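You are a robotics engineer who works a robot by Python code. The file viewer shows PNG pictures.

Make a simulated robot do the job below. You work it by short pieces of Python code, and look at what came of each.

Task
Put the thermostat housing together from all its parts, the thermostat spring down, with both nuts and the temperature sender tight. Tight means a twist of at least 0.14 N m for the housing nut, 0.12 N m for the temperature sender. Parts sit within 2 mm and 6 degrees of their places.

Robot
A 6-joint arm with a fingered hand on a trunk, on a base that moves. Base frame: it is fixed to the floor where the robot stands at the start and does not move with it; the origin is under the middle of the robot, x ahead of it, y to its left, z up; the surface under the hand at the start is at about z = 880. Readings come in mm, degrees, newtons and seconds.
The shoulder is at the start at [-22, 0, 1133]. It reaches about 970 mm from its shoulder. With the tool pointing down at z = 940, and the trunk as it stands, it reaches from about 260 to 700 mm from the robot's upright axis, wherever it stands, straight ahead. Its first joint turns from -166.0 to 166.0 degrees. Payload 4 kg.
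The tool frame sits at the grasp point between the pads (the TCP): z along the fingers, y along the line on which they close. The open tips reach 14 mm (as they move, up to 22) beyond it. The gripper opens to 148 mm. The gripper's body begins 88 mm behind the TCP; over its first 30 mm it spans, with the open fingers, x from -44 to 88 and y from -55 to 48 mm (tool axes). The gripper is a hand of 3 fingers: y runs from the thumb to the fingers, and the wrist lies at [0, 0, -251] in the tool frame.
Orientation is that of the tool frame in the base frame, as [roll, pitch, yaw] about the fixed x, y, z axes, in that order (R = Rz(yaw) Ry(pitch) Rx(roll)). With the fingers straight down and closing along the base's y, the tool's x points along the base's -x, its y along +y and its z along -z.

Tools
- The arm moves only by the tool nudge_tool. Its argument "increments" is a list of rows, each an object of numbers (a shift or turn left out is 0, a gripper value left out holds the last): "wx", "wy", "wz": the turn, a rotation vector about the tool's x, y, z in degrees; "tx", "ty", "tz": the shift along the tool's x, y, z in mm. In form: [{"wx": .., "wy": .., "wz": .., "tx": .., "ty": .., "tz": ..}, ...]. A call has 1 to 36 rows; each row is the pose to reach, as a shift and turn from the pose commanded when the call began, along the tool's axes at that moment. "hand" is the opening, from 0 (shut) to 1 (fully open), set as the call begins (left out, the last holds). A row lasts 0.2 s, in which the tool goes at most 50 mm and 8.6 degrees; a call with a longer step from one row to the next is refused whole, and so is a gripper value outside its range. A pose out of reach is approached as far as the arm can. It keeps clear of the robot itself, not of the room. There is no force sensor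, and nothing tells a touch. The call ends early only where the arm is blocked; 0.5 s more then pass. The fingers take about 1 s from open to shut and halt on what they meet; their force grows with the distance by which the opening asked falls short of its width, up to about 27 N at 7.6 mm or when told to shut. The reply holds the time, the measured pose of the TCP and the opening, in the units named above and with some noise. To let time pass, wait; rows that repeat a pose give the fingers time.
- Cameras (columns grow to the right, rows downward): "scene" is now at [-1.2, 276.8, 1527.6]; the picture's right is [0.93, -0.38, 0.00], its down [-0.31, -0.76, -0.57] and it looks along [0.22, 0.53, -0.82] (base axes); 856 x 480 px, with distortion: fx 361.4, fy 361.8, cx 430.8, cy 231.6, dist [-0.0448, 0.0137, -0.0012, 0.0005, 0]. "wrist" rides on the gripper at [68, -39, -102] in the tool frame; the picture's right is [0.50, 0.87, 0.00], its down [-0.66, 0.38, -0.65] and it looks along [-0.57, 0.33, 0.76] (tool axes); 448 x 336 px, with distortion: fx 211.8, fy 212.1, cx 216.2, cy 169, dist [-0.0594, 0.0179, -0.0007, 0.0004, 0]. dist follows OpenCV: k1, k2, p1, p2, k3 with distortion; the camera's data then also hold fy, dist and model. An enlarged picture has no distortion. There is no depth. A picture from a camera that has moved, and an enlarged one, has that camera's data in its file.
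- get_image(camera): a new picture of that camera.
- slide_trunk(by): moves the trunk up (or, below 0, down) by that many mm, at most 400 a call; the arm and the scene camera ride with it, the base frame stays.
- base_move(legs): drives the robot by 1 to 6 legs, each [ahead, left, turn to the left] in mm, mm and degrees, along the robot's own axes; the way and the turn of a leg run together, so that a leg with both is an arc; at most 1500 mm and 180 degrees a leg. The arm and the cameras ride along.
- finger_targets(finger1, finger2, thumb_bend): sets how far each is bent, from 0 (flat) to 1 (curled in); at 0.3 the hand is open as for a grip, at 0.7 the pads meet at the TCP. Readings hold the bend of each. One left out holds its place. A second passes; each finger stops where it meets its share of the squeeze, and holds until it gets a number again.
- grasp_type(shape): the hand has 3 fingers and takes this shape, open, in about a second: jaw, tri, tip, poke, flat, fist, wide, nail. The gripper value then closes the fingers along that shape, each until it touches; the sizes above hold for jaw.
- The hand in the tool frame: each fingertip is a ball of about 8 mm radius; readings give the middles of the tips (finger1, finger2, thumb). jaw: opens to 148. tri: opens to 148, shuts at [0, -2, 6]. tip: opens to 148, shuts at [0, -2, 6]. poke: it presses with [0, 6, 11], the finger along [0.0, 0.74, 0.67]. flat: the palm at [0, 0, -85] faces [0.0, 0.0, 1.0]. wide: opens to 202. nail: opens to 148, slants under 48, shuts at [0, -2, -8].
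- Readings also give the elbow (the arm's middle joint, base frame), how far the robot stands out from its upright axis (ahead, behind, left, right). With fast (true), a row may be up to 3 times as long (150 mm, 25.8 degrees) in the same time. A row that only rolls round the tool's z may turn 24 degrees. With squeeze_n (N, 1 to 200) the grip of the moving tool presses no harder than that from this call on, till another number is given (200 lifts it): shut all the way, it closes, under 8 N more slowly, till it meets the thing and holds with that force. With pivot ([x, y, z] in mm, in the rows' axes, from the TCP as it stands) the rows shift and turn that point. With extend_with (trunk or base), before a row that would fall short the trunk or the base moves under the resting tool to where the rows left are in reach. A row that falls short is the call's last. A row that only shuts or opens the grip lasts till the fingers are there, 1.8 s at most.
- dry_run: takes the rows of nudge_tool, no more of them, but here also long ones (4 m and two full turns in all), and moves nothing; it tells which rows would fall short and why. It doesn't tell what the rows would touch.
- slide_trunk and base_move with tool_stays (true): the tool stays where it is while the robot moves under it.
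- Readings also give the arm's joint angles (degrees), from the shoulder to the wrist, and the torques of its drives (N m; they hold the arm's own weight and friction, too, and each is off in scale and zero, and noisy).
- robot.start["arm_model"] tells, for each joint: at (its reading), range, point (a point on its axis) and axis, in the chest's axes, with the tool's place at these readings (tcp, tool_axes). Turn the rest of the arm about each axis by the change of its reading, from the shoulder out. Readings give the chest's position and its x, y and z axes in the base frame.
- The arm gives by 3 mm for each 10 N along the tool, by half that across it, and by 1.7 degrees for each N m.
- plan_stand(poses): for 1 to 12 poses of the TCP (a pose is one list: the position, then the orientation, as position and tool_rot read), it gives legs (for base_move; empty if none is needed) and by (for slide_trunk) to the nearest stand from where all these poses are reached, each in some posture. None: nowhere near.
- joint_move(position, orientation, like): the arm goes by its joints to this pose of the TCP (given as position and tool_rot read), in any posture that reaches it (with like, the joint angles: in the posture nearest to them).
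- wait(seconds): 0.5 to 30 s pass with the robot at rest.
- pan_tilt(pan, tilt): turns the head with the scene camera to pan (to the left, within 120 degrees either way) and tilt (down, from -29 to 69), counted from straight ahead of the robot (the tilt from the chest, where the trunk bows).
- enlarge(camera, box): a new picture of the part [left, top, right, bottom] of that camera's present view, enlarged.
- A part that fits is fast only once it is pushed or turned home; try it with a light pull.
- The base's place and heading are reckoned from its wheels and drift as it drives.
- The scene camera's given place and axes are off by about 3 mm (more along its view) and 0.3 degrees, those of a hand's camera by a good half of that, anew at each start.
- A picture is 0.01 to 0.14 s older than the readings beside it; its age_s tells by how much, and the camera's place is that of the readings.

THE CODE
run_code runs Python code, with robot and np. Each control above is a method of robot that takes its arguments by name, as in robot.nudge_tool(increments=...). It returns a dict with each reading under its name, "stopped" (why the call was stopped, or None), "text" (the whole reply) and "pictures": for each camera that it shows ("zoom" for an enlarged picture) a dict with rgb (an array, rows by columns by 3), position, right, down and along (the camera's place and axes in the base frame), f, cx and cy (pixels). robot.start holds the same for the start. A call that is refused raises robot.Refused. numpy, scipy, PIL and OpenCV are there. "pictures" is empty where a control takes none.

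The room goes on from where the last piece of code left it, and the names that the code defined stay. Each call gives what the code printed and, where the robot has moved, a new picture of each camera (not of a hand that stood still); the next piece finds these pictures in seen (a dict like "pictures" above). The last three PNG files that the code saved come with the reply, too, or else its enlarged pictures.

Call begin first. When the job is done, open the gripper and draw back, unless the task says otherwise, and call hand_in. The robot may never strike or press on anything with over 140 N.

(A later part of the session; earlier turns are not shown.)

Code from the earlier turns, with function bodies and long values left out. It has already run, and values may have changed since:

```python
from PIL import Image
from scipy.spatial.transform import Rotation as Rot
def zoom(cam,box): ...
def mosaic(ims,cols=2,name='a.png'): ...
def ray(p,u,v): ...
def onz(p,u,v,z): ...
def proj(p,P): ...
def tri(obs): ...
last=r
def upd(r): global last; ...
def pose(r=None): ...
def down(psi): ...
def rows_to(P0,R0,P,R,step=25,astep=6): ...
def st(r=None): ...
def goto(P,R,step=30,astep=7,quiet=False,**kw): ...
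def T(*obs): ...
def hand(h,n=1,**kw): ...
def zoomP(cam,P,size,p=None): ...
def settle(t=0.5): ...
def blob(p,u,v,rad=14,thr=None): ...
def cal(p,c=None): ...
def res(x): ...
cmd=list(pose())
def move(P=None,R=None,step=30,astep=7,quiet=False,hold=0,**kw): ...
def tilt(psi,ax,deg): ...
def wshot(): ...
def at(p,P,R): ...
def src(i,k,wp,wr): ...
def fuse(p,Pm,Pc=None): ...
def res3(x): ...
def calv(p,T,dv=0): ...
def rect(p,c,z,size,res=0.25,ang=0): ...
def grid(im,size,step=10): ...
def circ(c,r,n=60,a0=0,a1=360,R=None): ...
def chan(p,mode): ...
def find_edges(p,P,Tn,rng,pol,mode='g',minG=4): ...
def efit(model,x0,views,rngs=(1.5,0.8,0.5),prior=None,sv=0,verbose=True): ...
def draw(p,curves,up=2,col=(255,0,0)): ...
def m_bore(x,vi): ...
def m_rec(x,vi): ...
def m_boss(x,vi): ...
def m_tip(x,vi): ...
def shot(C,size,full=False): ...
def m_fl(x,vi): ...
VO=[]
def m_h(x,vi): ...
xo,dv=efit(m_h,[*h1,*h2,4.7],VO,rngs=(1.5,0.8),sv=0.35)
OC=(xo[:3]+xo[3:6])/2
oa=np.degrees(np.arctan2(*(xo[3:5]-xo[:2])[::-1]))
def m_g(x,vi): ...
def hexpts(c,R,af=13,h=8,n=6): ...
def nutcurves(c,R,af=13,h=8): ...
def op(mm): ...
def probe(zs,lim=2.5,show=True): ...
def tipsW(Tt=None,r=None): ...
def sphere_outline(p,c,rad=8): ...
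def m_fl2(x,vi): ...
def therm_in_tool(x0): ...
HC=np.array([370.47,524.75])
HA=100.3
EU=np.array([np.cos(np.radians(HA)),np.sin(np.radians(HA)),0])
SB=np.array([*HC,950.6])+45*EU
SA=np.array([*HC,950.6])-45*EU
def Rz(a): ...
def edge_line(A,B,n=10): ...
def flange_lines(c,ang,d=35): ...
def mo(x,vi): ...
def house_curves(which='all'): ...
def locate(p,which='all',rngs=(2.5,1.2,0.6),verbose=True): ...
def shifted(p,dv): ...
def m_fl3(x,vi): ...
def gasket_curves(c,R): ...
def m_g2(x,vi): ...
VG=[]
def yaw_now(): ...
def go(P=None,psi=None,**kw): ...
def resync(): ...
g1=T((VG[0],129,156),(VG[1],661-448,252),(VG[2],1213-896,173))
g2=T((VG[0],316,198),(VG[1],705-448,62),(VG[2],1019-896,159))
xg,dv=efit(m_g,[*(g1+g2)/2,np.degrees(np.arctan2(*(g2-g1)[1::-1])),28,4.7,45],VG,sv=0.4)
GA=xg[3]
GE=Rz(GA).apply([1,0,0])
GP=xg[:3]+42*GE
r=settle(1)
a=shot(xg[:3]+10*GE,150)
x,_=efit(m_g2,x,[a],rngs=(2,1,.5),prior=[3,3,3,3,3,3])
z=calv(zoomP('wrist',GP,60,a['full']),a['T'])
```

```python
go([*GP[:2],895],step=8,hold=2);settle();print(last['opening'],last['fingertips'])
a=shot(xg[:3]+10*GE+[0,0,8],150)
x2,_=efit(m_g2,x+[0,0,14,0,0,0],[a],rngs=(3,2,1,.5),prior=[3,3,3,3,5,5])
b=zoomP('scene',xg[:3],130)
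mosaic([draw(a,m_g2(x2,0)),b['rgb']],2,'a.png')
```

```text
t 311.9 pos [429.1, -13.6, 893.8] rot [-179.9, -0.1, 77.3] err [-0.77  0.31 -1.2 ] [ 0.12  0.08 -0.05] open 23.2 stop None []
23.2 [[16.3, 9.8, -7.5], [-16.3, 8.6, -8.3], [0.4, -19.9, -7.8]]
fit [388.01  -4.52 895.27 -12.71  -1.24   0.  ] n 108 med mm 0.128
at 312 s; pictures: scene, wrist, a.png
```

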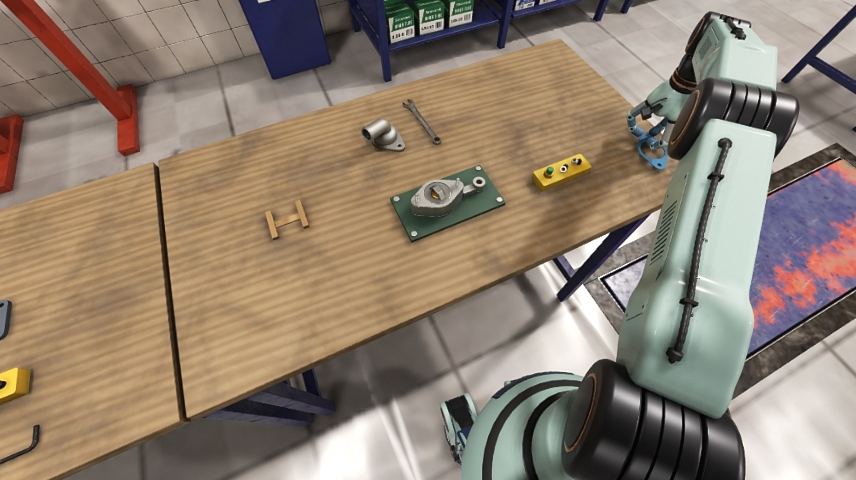

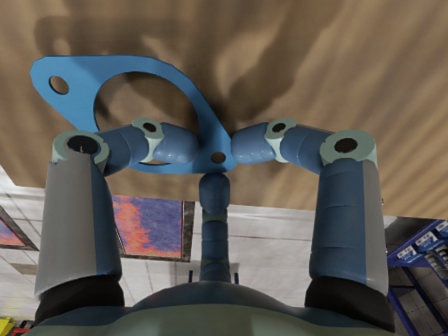

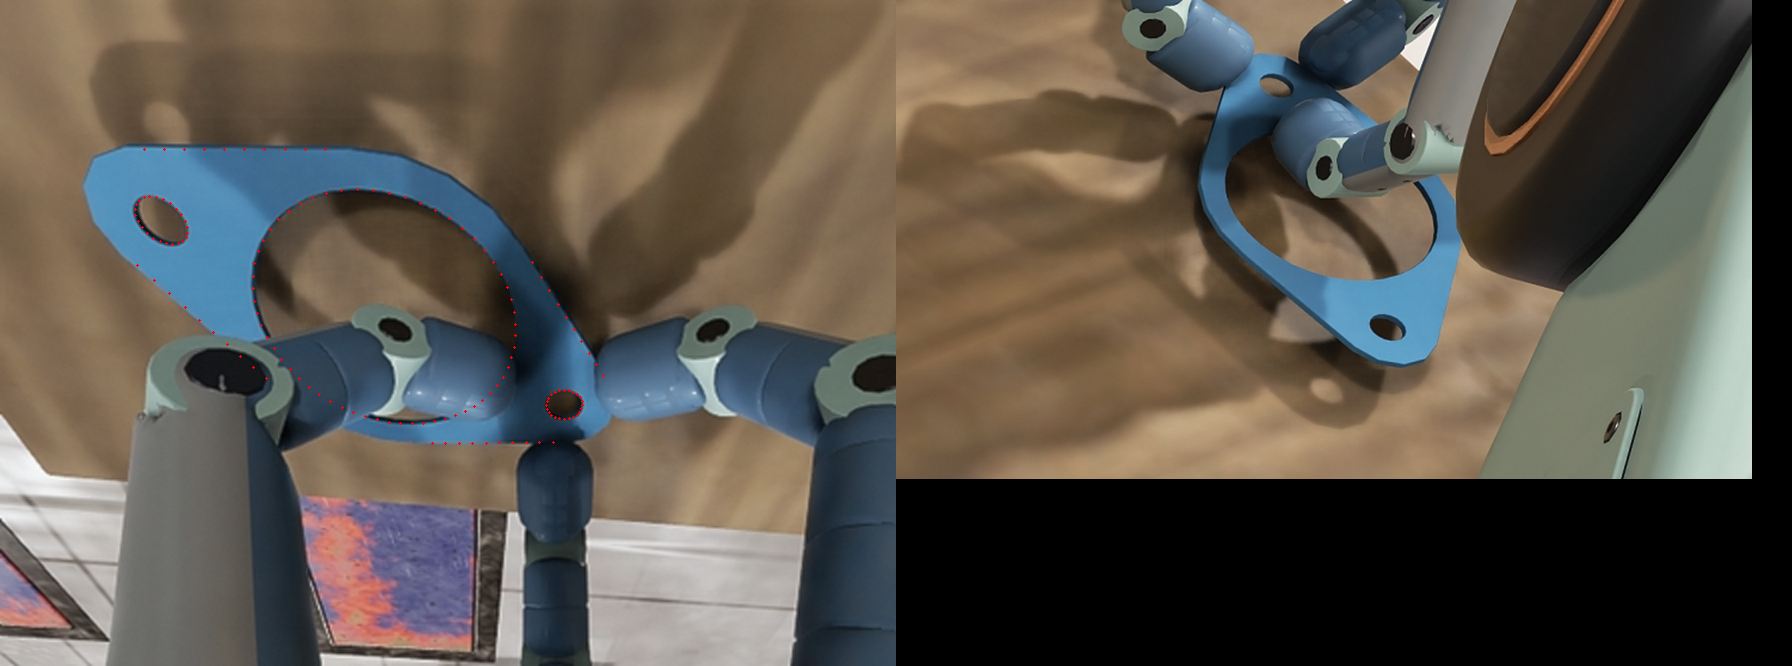

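```python
go([*GP[:2],975],step=8)
tgt=np.array([*HC,0])+42*EU
go([*tgt[:2],975],190.3,step=16,astep=4)
go([*tgt[:2],958],step=5,hold=2);settle();print(last['opening'])
def gasket_check(z0):
    a=shot([*HC,940],190);dv=locate(a,'nf');a=shifted(a,dv)
    c0=a['T'][0]-42*EU+[0,0,1]
    z=calv(zoomP('wrist',c0,150,a['full']),a['T'])
    x,_=efit(m_g2,[*c0,HA,0,0],[z],rngs=(3,2,1,.5),prior=[3,3,3,3,5,5])
    R=Rot.from_euler('xyz',[x[4],x[5],x[3]],degrees=True);e=R.apply([1,0,0])
    print('tool',a['T'][0],'holeB-SB',x[:3]+45*e-SB,'holeA-SA',x[:3]-45*e-SA)
    return a,z,x
a,z,x=gasket_check(958)
mosaic([draw(a,house_curves('nf')),draw(z,m_g2(x,0)+house_curves('nf'))],2,'a.png')
```

```text
t 314.8 pos [429.8, -14.1, 974.6] rot [-179.9, -0.1, 77.3] err [-0.07 -0.19 -0.4 ] [ 0.12  0.08 -0.05] open 23.0 stop None []
t 323.1 pos [366.1, 566.2, 977.2] rot [180.0, 0.3, -170.1] err [3.14 0.13 2.2 ] [ 0.05 -0.3  -0.4 ] open 23.2 stop None []
t 324.4 pos [364.7, 565.0, 958.5] rot [179.9, 0.3, -170.2] err [ 1.74 -1.07  0.5 ] [ 0.15 -0.28 -0.5 ] open 23.2 stop None []
23.2
fit [ 0.62 -0.23  0.54] n 73 med mm 0.082
fit [372.37 522.47 960.31 100.06  -0.68   0.54] n 116 med mm 0.128
tool [364.83 564.71 959.5 ] holeB-SB [ 2.09 -2.25  9.29] holeA-SA [ 1.72 -2.31 10.14]
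at 325 s; pictures: scene, wrist, a.png
```

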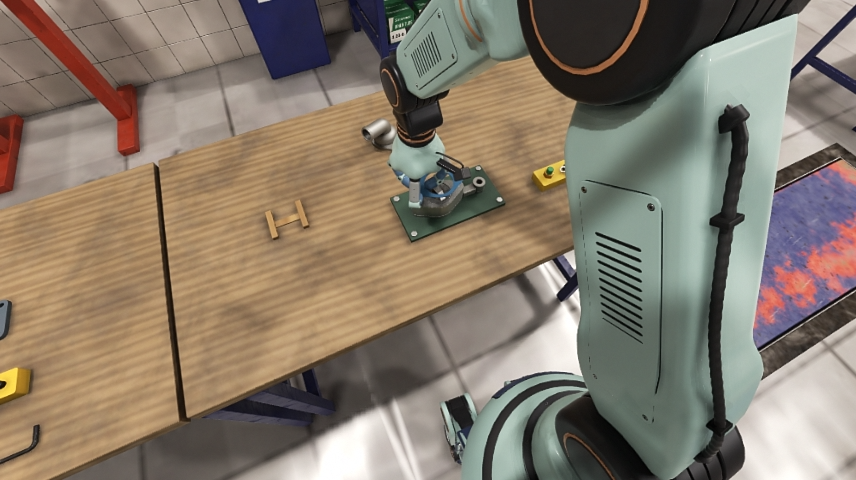

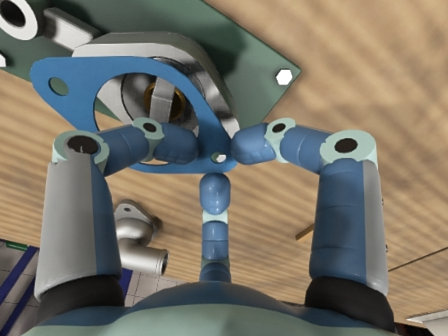

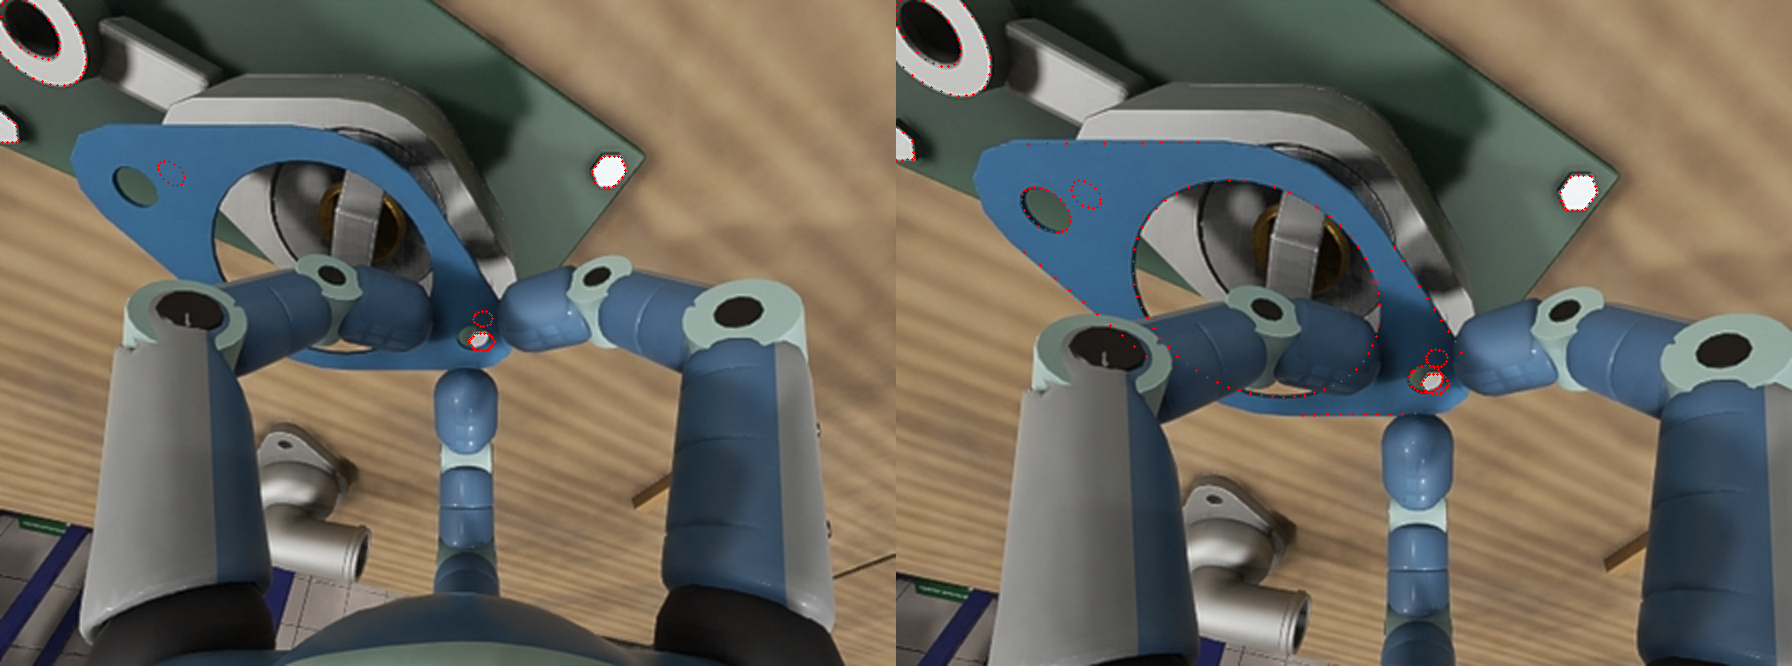

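```python
def rel(d,dpsi=0,**kw):
    return move(cmd[0]+np.array(d,float),Rz(dpsi)*cmd[1],**kw)
rel([-2.05,2.25,-6.5],0.25,step=3,hold=2);settle()
a,z,x=gasket_check(952)
z1=calv(zoomP('wrist',SB,35,a['full']),a['T']);z2=calv(zoomP('wrist',SA,45,a['full']),a['T'])
mosaic([draw(z1,m_g2(x,0)+house_curves('nf')),draw(z2,m_g2(x,0)+house_curves('nf'))],2,'a.png')
```

```text
t 326.1 pos [362.4, 567.9, 952.0] rot [179.8, 0.2, -169.7] err [ 1.49 -0.42  0.5 ] [ 0.23 -0.16 -0.25] open 23.2 stop None []
fit [ 0.69 -0.28  1.1 ] n 62 med mm 0.106
fit [370.74 525.27 954.13 100.49  -0.77   0.22] n 114 med mm 0.117
tool [362.75 567.57 953.31] holeB-SB [0.12 0.49 3.36] holeA-SA [0.41 0.55 3.7 ]
at 327 s; pictures: scene, wrist, a.png
```

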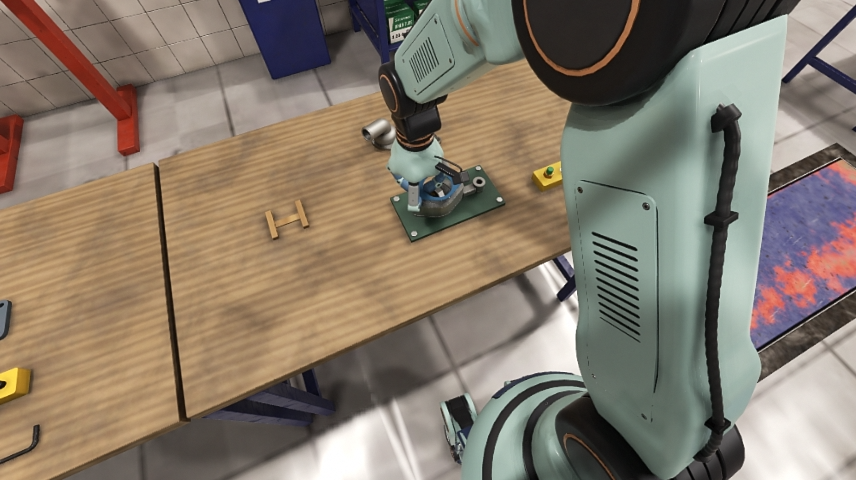

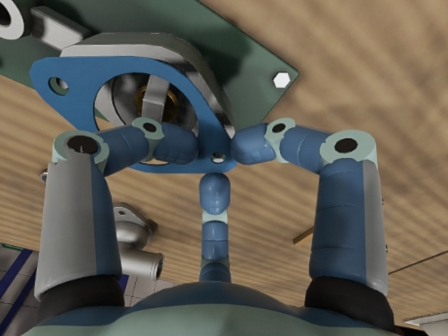

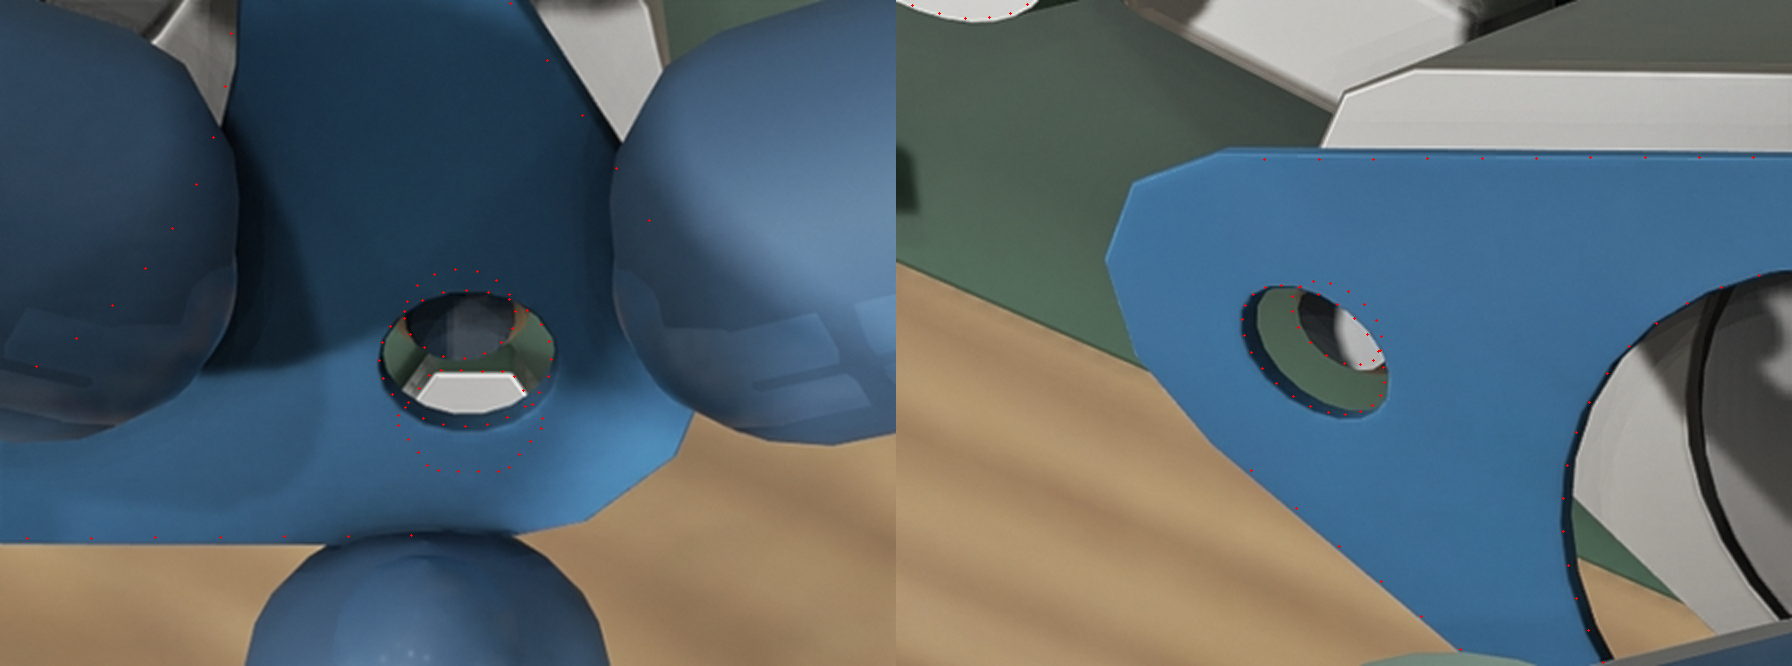

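```python
rel([-0.25,-0.4,-5],step=1,hold=2);print(last['joint torques'],last['opening'])
a,z,x=gasket_check(948)
z1=calv(zoomP('wrist',SB,35,a['full']),a['T']);z2=calv(zoomP('wrist',SA,45,a['full']),a['T'])
mosaic([draw(z1,m_g2(x,0)+house_curves('nf')),draw(z2,m_g2(x,0)+house_curves('nf'))],2,'a.png')
```

```text
t 328.3 pos [362.4, 569.1, 947.0] rot [179.8, 0.2, -169.7] err [1.74 1.18 0.5 ] [ 0.23 -0.16 -0.25] open 23.2 stop None []
[0.03, -16.19, -0.12, -4.59, -0.08, -0.02, -0.03] 23.2
fit [ 0.31 -0.72  1.96] n 70 med mm 0.117
fit [370.59 525.16 949.46 100.47  -1.05   0.28] n 113 med mm 0.08
tool [362.59 567.48 948.62] holeB-SB [-0.01  0.39 -1.36] holeA-SA [ 0.26  0.44 -0.93]
at 328 s; pictures: scene, wrist, a.png
```

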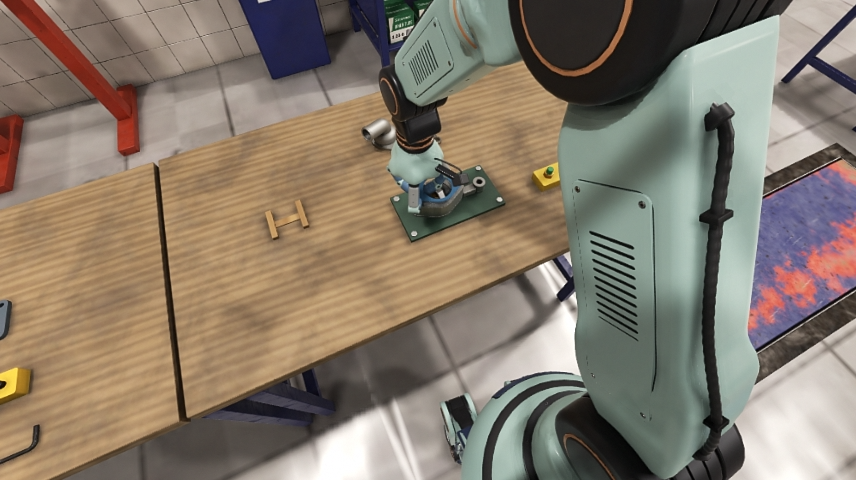

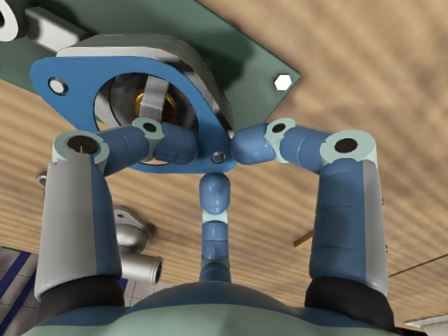

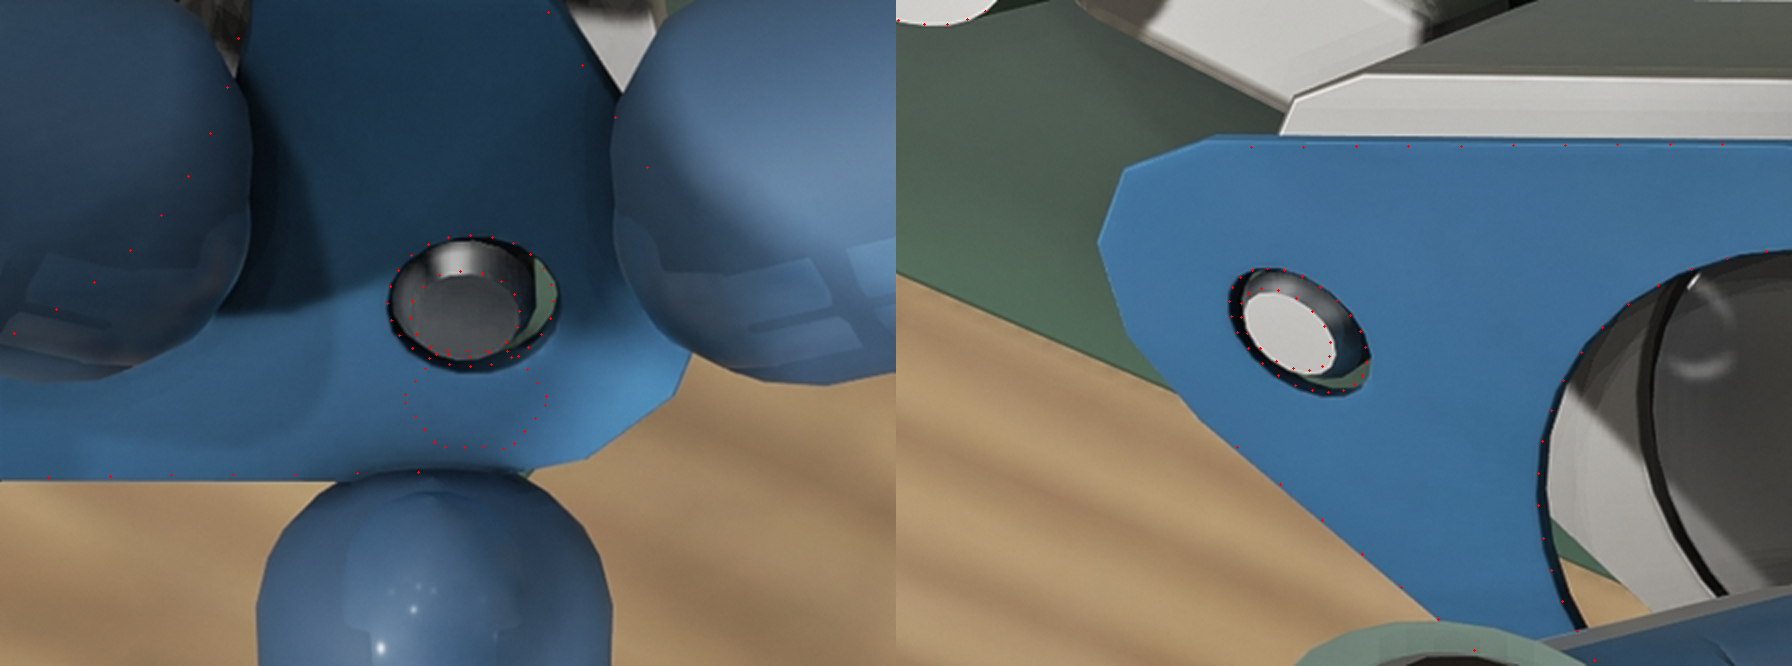

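```python
rel([0,-0.35,-4],step=1,hold=2);print(last['joint torques'],last['opening'])
a,z,x=gasket_check(944)
r=hand(op(35),6);print(r['opening']);settle(1)
rel([0,0,30],step=6,hold=1)
a=shot([*HC,930],150)
mosaic([draw(z,m_g2(x,0)),draw(a,[])],2,'a.png')
```

```text
t 329.8 pos [362.6, 568.3, 944.0] rot [179.8, 0.2, -169.7] err [1.94 0.73 1.5 ] [ 0.23 -0.16 -0.25] open 23.2 stop None []
[-0.02, -16.14, 0.05, -4.49, -0.08, -0.01, -0.01] 23.2
fit [ 0.92 -0.49  1.18] n 56 med mm 0.082
fit [370.7  524.52 945.32 100.42  -0.74   0.1 ] n 96 med mm 0.085
tool [362.78 566.83 944.52] holeB-SB [ 0.13 -0.24 -5.36] holeA-SA [ 0.32 -0.21 -5.2 ]
33.5
t 334.6 pos [361.4, 567.3, 974.8] rot [179.8, 0.2, -169.6] err [ 0.74 -0.27  2.3 ] [ 0.23 -0.16 -0.15] open 33.5 stop None []
at 335 s; pictures: scene, wrist, a.png
```

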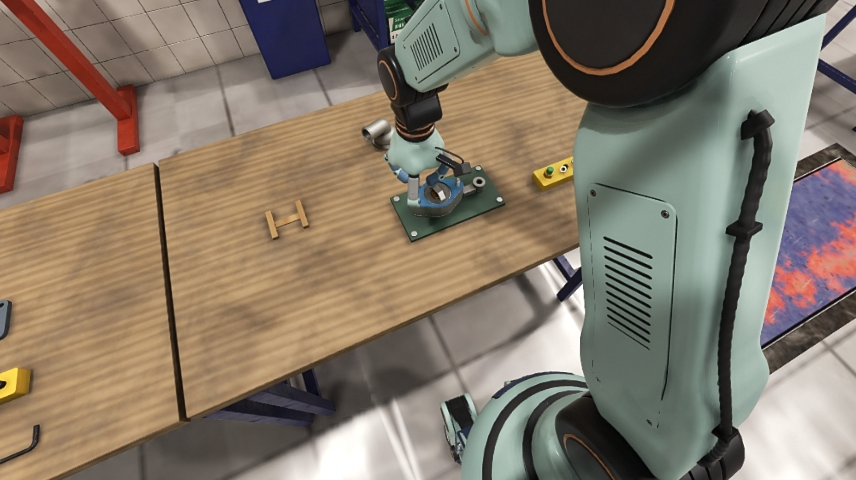

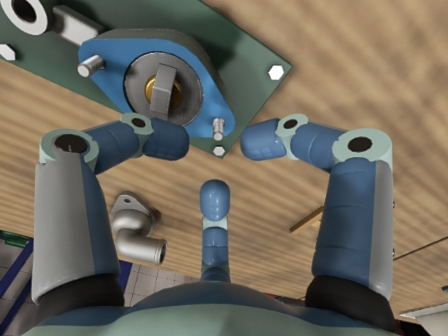

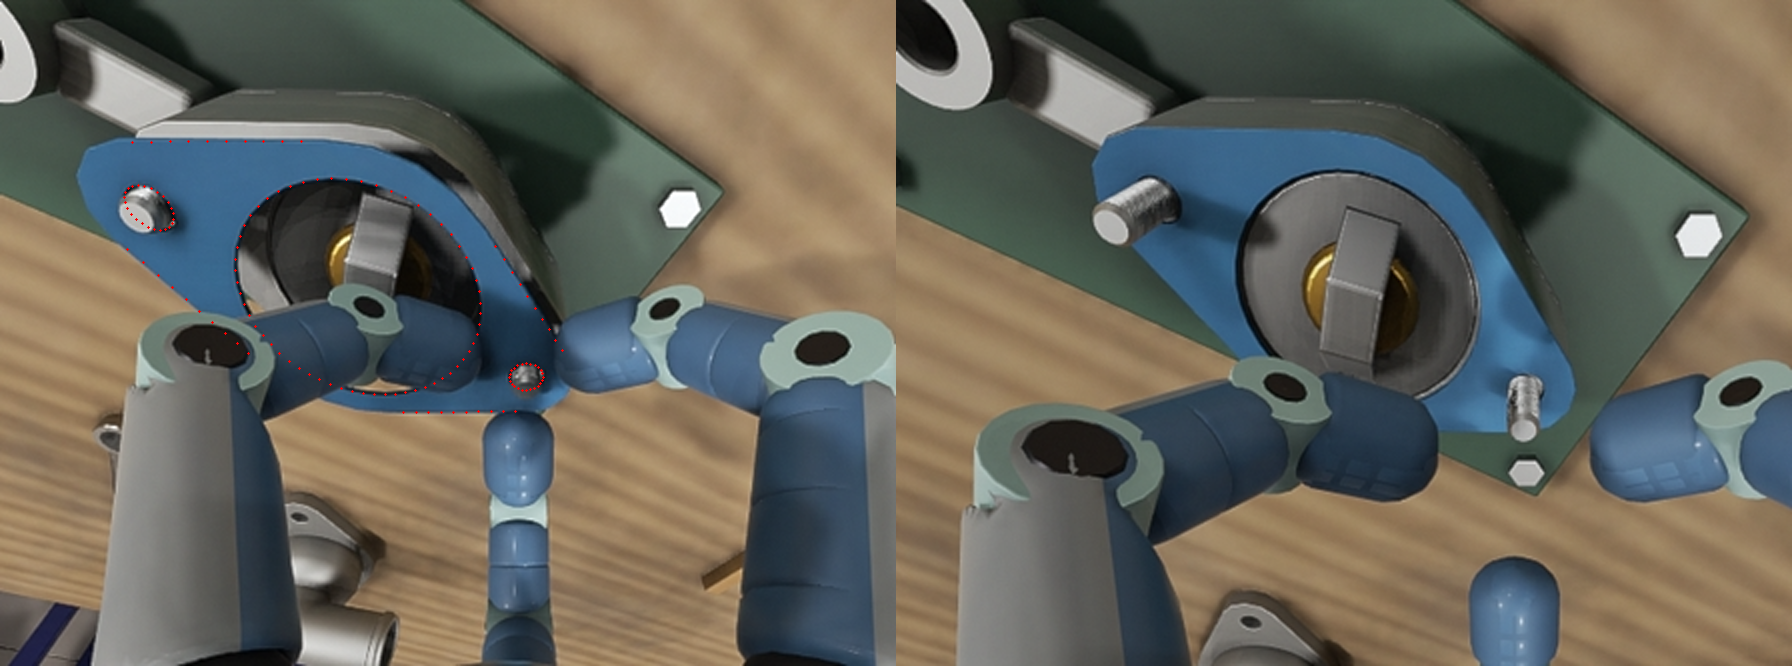

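```python
r=upd(robot.grasp_type(shape='jaw'))
VS=[];ER=[]
for psi in (160,70):
    go([*HC,990],psi);settle()
    a=shot([*HC,925],170);dv=locate(a,'nf');VS.append(shifted(a,dv));ER.append(np.r_[(a['T'][1]*cmd[1].inv()).as_rotvec(degrees=True),VS[-1]['T'][0]-cmd[0]])
x,_=efit(m_g2,[*HC,931,HA,0,0],VS,rngs=(1.5,0.7,.5));print(np.array(ER))
D=np.mean(ER,0);cmd[0]=cmd[0]+D[3:];cmd[1]=Rot.from_rotvec(D[:3],degrees=True)*cmd[1]
VO2=[]
for P,R in (([500,530,985],tilt(186,126,-25)),([640,520,990],tilt(276-360+0,36,0))):
    pass
go([480,510,985],186);settle();VO2.append(shot([590,600,915],110))
go([480,700,985],96);settle();VO2.append(shot([590,600,915],110))
mosaic([draw(v,[circ(OC,29),circ(OC+[0,0,10],29),circ(OC+[0,0,20],29),circ(xo[:3],4.7,20),circ(xo[3:6],4.7,20)]) for v in VO2],2,'a.png')
```

```text
t 337.0 pos [371.7, 524.8, 989.8] rot [179.6, 0.1, 159.7] err [ 1.23  0.05 -0.2 ] [ 0.34 -0.23 -0.3 ] open 147.7 stop None []
fit [ 0.85 -0.32  1.2 ] n 158 med mm 0.093
t 340.4 pos [371.7, 524.7, 989.9] rot [-180.0, -0.1, 70.0] err [ 1.23 -0.05 -0.1 ] [ 0.09 -0.03  0.  ] open 147.7 stop None []
fit [ 1.07 -0.35  1.4 ] n 135 med mm 0.1
fit [370.07 525.49 931.29 100.23   0.12   0.47] n 242 med mm 0.12
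[[ 0.33 -0.23 -0.12  1.55 -0.62  1.11]
 [ 0.13  0.01 -0.04  1.76 -0.35  1.36]]
t 344.7 pos [480.4, 509.9, 984.4] rot [-179.9, -0.1, -174.1] err [ 0.4 -0.1 -0.6] [-0.11  0.09 -0.1 ] open 147.7 stop None []
t 348.2 pos [480.4, 699.3, 984.7] rot [-179.9, -0.1, 95.6] err [ 0.4 -0.7 -0.3] [ 0.09  0.11 -0.4 ] open 147.7 stop None []
at 349 s; pictures: scene, wrist, a.png
```

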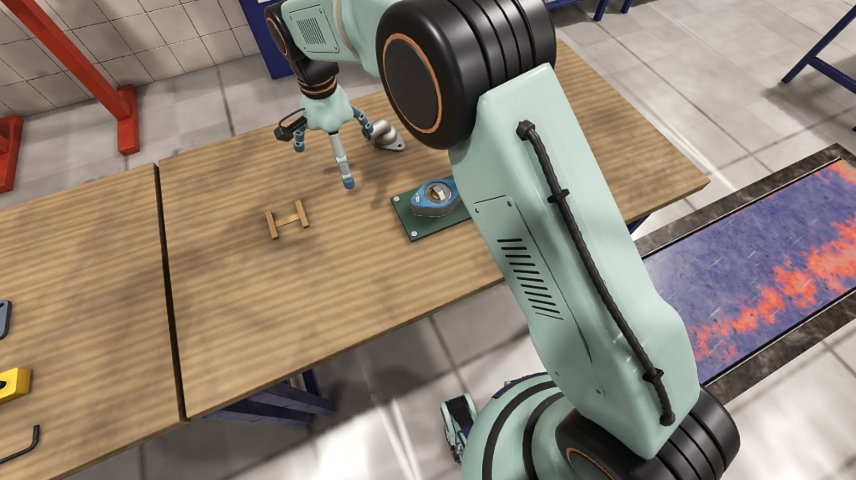

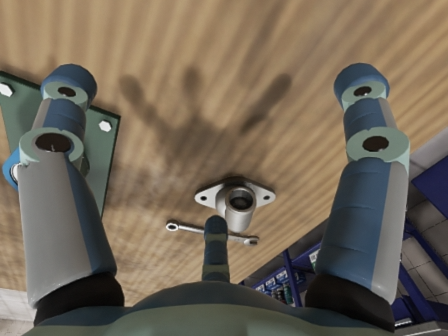

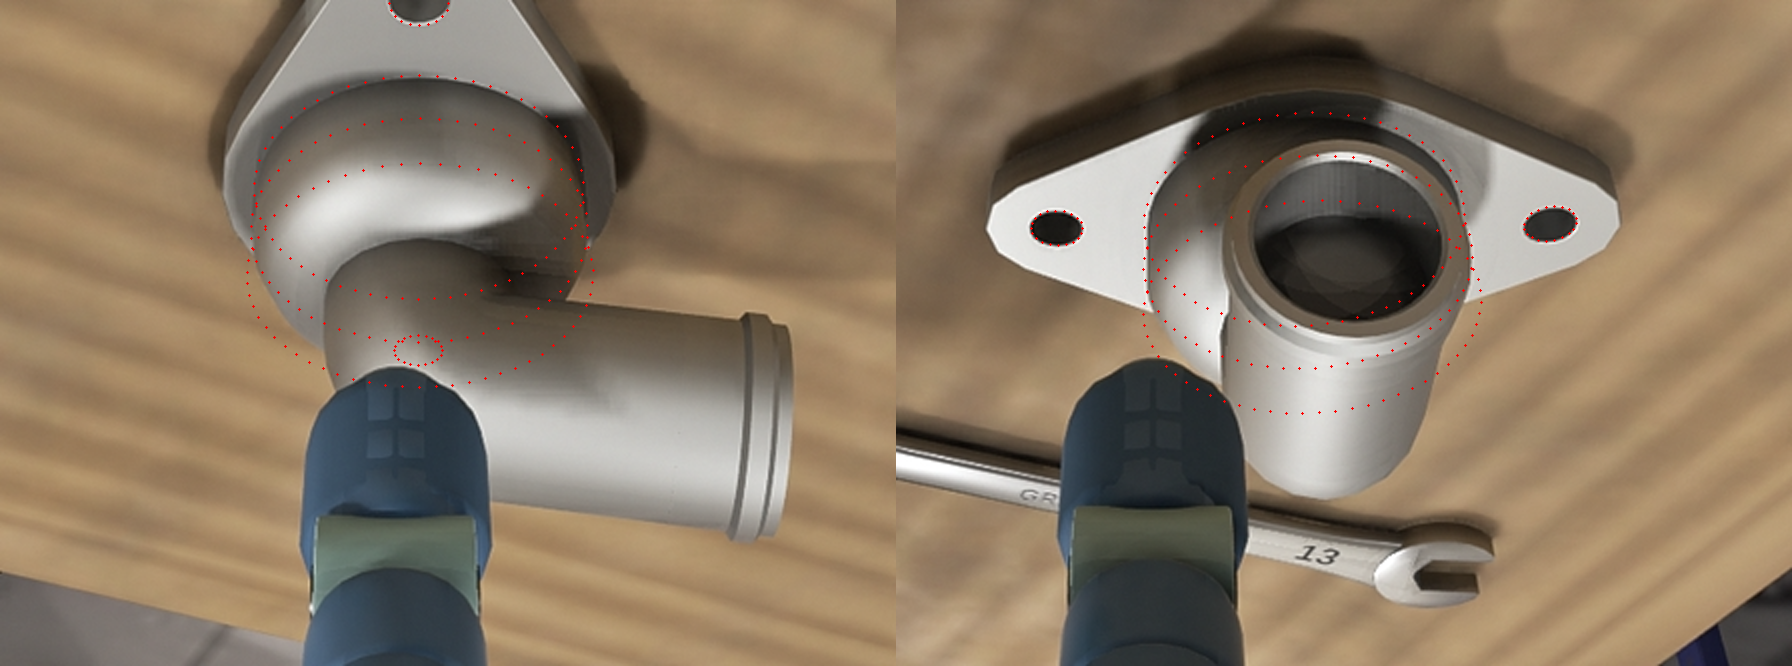

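```python
go([*OC[:2],1010],150)
r=upd(robot.grasp_type(shape='tri'))
go([*OC[:2],1000],oa+180,hand=op(80))
go([*OC[:2],930],step=12)
go([*OC[:2],905],step=6,hold=2);settle()
def outlet_curves(c,R):
    e=R.apply([1,0,0])
    out=[(*circ(c+e*45,4.68,24,R=R),1,'g'),(*circ(c-e*45,4.68,24,R=R),1,'g')]
    for P,Tn in flange_lines([0,0,0],0,34.7): out.append((R.apply(P)+c,R.apply(Tn),-1,'g'))
    return out
def m_o(x,vi): return outlet_curves(x[:3],Rot.from_euler('xyz',[x[4],x[5],x[3]],degrees=True))
xo2,_=efit(m_o,[*OC,oa,0,0],VO+VO2,rngs=(1,.5),sv=.35)
a=shot(OC,140)
x,_=efit(m_o,[*OC,oa,0,0],[a],rngs=(2,1,.5),prior=[3,3,1,1,.1,.1])
print('in tool',a['T'][1].inv().apply(x[:3]-a['T'][0]),a['T'][0],last['joint torques'])
b=zoomP('scene',OC+[0,0,20],130)
mosaic([draw(a,m_o(x,0)),b['rgb']],2,'a.png')
```

```text
t 350.8 pos [589.6, 595.1, 1009.3] rot [180.0, 0.1, 150.0] err [-0.14  1.11 -0.7 ] [-0.05 -0.09 -0.  ] open 147.7 stop None []
t 354.0 pos [590.6, 593.1, 999.2] rot [179.9, 0.0, -143.8] err [ 0.86 -0.89 -0.8 ] [0.08 0.06 0.05] open 79.9 stop None []
t 355.5 pos [589.6, 592.7, 929.1] rot [179.9, -0.1, -144.0] err [-0.14 -1.29 -0.9 ] [ 0.02  0.14 -0.15] open 79.9 stop None []
t 357.0 pos [590.4, 593.6, 904.7] rot [179.9, -0.1, -144.0] err [ 0.66 -0.39 -0.3 ] [ 0.02  0.14 -0.15] open 79.9 stop None []
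fit [589.82 593.89 887.8   36.1   -1.26   0.15] n 502 med mm 0.096
fit [590.35 593.88 888.1   36.03   0.02   0.04] n 64 med mm 0.155
in tool [-0.47  0.41 17.22] [590.22 593.22 905.32] [-0.11, -24.82, 0.07, -6.33, -0.11, -0.04, -0.03]
at 358 s; pictures: scene, wrist, a.png
```

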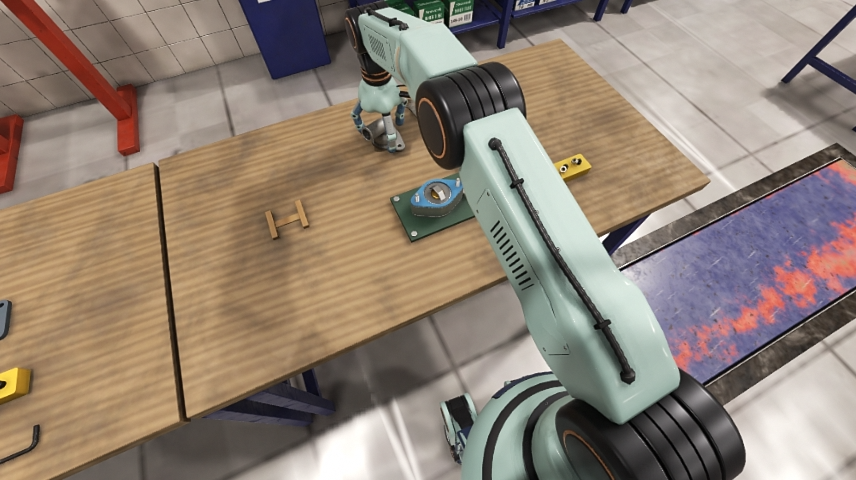

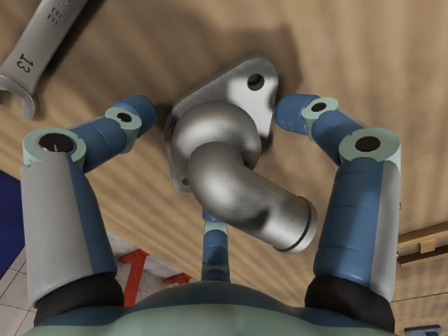

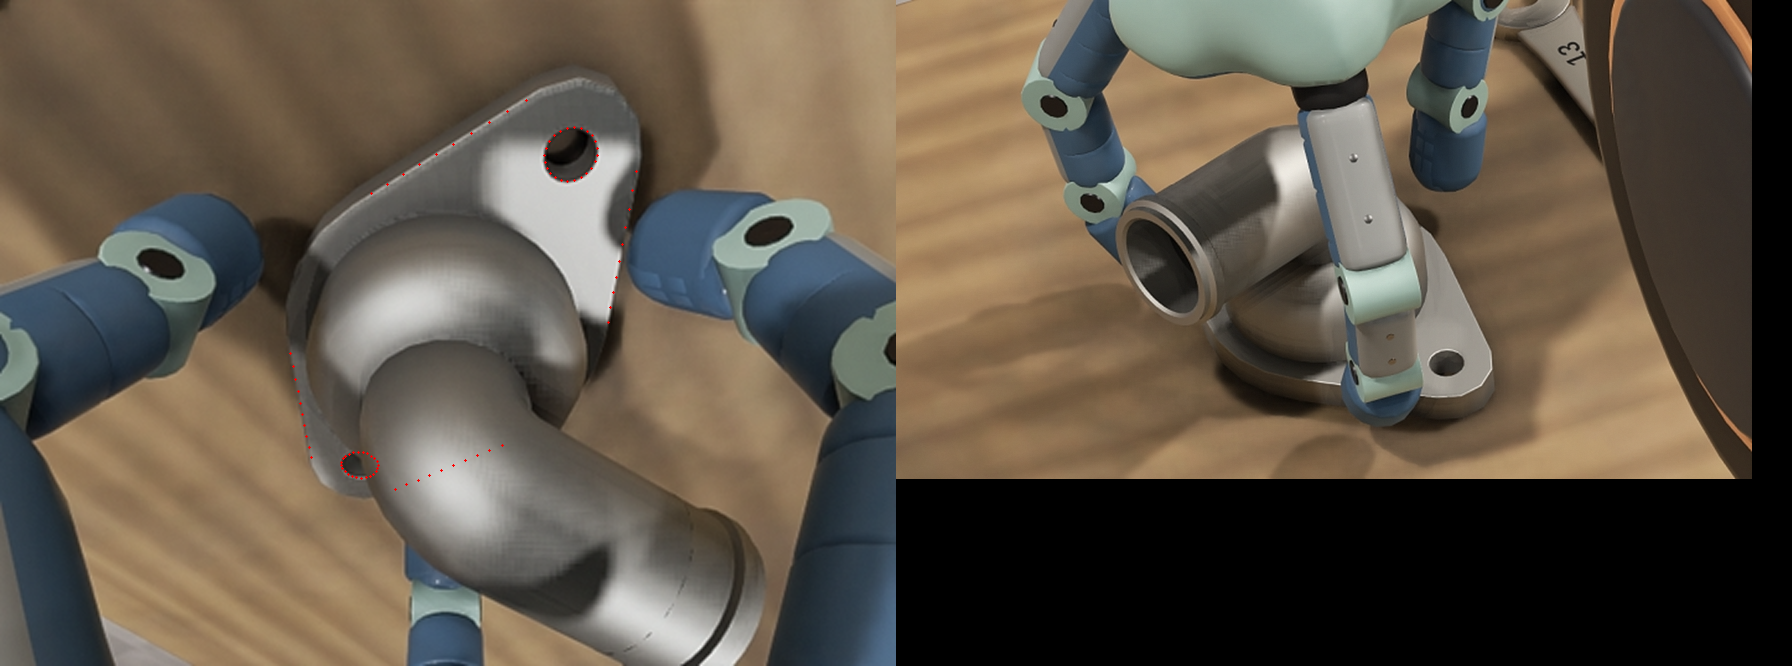

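```python
rel([0,0.4,-2.2],hold=1)
r=hand(op(63),6);print(r['opening'],r['fingertips'])
r=hand(0,8,squeeze_n=18);print(r['opening'],r['fingertips'],r['joint torques'])
r=settle(1);print(r['opening'],r['fingertips'])
def outlet_in_tool(x0):
    a=shot(x0[:3],130)
    x,_=efit(m_o,x0,[a],rngs=(2,1,.5),prior=[3,3,3,3,3,3])
    print('in tool',a['T'][1].inv().apply(x[:3]-a['T'][0]),a['T'][0],last['joint torques'],last['opening'],last['fingertips']);return a,x
a,x=outlet_in_tool(x)
rel([0,0,8],step=2,hold=2);settle(1)
a2,x2=outlet_in_tool(x+[0,0,7,0,0,0])
mosaic([draw(a,m_o(x,0)),draw(a2,m_o(x2,0))],2,'a.png')
```

```text
t 358.0 pos [589.7, 593.0, 901.9] rot [179.9, -0.1, -144.0] err [-0.04 -1.39 -0.9 ] [ 0.02  0.14 -0.15] open 79.9 stop None []
63.4 [[34.6, 19.9, 6.3], [-34.8, 19.8, 7.2], [-0.4, -40.4, 6.2]]
54.7 [[29.8, 18.5, 5.3], [-24.9, 14.0, 5.6], [-0.2, -35.0, 4.7]] [0.51, -24.6, -0.04, -6.43, -0.28, -0.2, -0.04]
54.7 [[29.8, 18.5, 5.3], [-24.9, 14.0, 5.6], [-0.2, -35.0, 4.7]]
fit [590.23 593.86 887.32  35.1    0.7   -1.57] n 22 med mm 0.048
in tool [-0.55 -0.39 15.22] [589.57 593.83 902.54] [0.46, -24.44, -0.14, -6.33, -0.28, -0.18, -0.02] 54.7 [[29.8, 18.5, 5.3], [-24.9, 14.0, 5.6], [-0.2, -35.0, 4.7]]
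t 364.8 pos [590.9, 594.1, 911.0] rot [179.9, 0.0, -143.9] err [ 1.16 -0.29  0.2 ] [ 0.08  0.06 -0.05] open 54.6 stop None []
fit [589.87 592.62 896.71  35.03   1.19  -3.5 ] n 32 med mm 0.127
in tool [ 1.11 -0.85 13.92] [590.28 593.95 910.63] [-0.42, -26.11, -0.01, -7.07, -0.09, -0.01, -0.03] 54.6 [[28.9, 18.3, 3.9], [-25.2, 14.3, 5.6], [-0.2, -35.0, 4.7]]
at 366 s; pictures: scene, wrist, a.png
```

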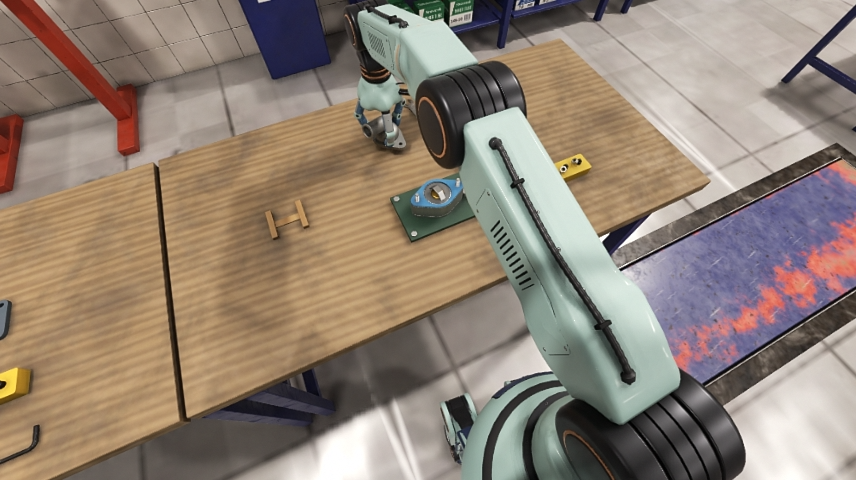

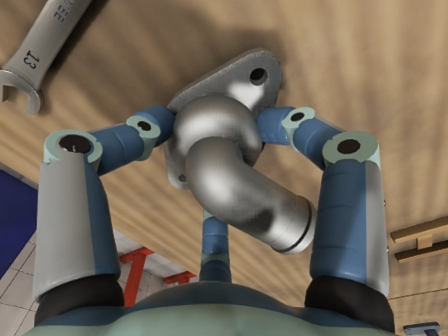

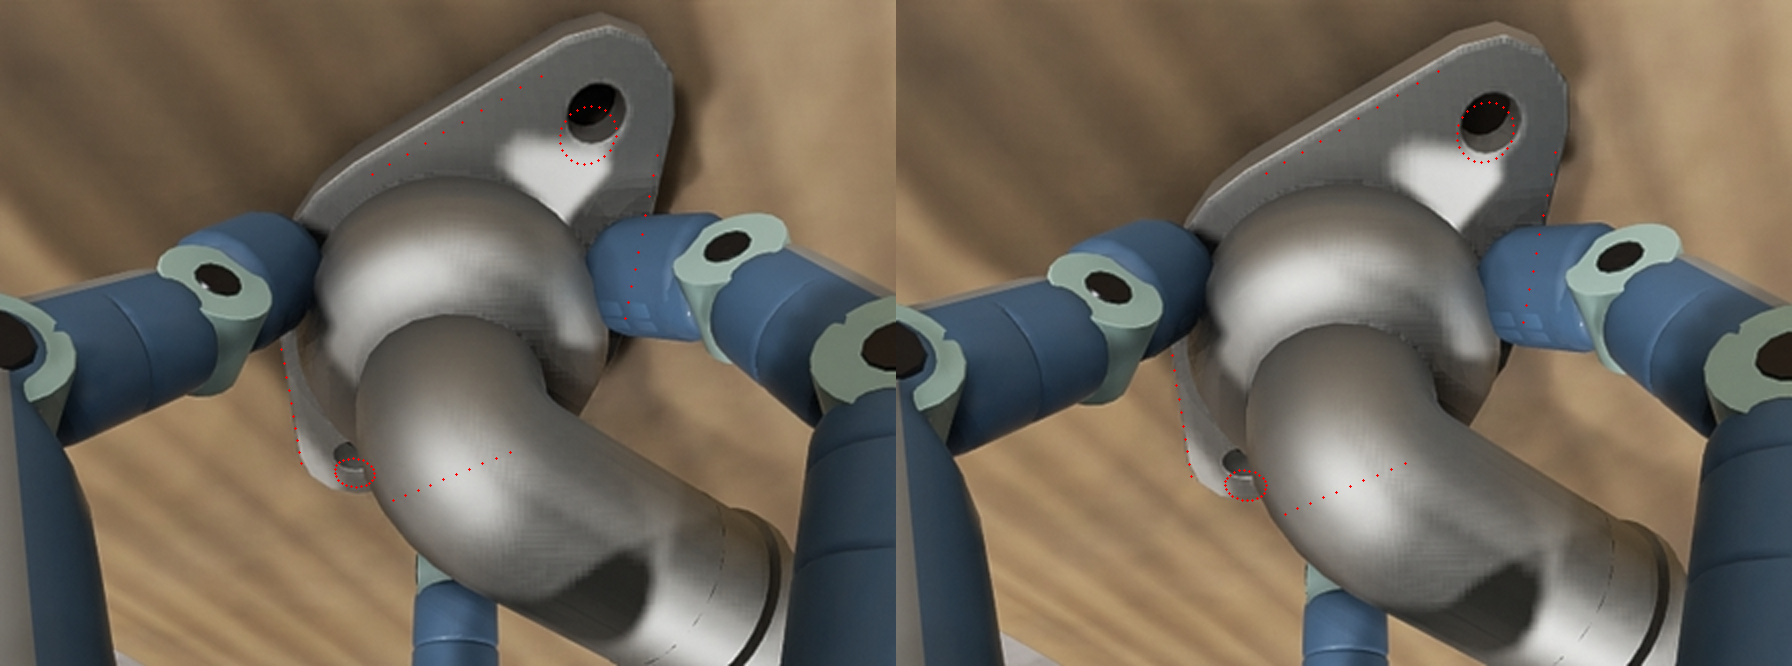

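```python
zt=a2['T'][0][2]-15.2
A_=onz(a2,(1491-896)/2,122/2,zt);B_=onz(a2,(1236-896)/2,463/2,zt);print(A_,B_,np.linalg.norm(A_-B_))
c=(A_+B_)/2;ang=np.degrees(np.arctan2(*(B_-A_)[1::-1]))
x2,_=efit(m_o,[*c,ang,0,0],[a2],rngs=(1.5,1,.5),prior=[3,3,3,3,3,3]);print('in tool',a2['T'][1].inv().apply(x2[:3]-a2['T'][0]))
go([*cmd[0][:2],1000],step=6,hold=1);settle()
a3=shot(x2[:3]+[0,0,89],130)
x3,_=efit(m_o,x2+np.r_[a3['T'][0]-a2['T'][0],0,0,0],[a3],rngs=(1.5,1,.5),prior=[3,3,3,3,3,3]);print('in tool',a3['T'][1].inv().apply(x3[:3]-a3['T'][0]),last['opening'],last['fingertips'])
b=zoomP('scene',x3[:3]+[0,0,20],130)
mosaic([draw(a2,m_o(x2,0)),draw(a3,m_o(x3,0)),draw(b,m_o(x3,0),1)],2,'a.png')
```

```text
[551.71 565.15 895.43] [627.42 614.63 895.43] 90.4384576365236
fit [589.18 589.53 896.83  34.59  -0.01   2.22] n 52 med mm 0.088
in tool [ 3.49 -2.95 13.8 ]
t 369.1 pos [589.4, 594.3, 1000.5] rot [179.9, 0.0, -143.9] err [-0.34 -0.09  0.5 ] [ 0.08  0.06 -0.05] open 54.8 stop None []
fit [588.65 588.55 987.39  35.29  -1.69   3.2 ] n 47 med mm 0.052
in tool [ 4.08 -3.59 12.18] 54.8 [[29.3, 17.4, 5.0], [-25.2, 14.3, 5.6], [-0.2, -35.0, 4.7]]
at 370 s; pictures: scene, wrist, a.png
```

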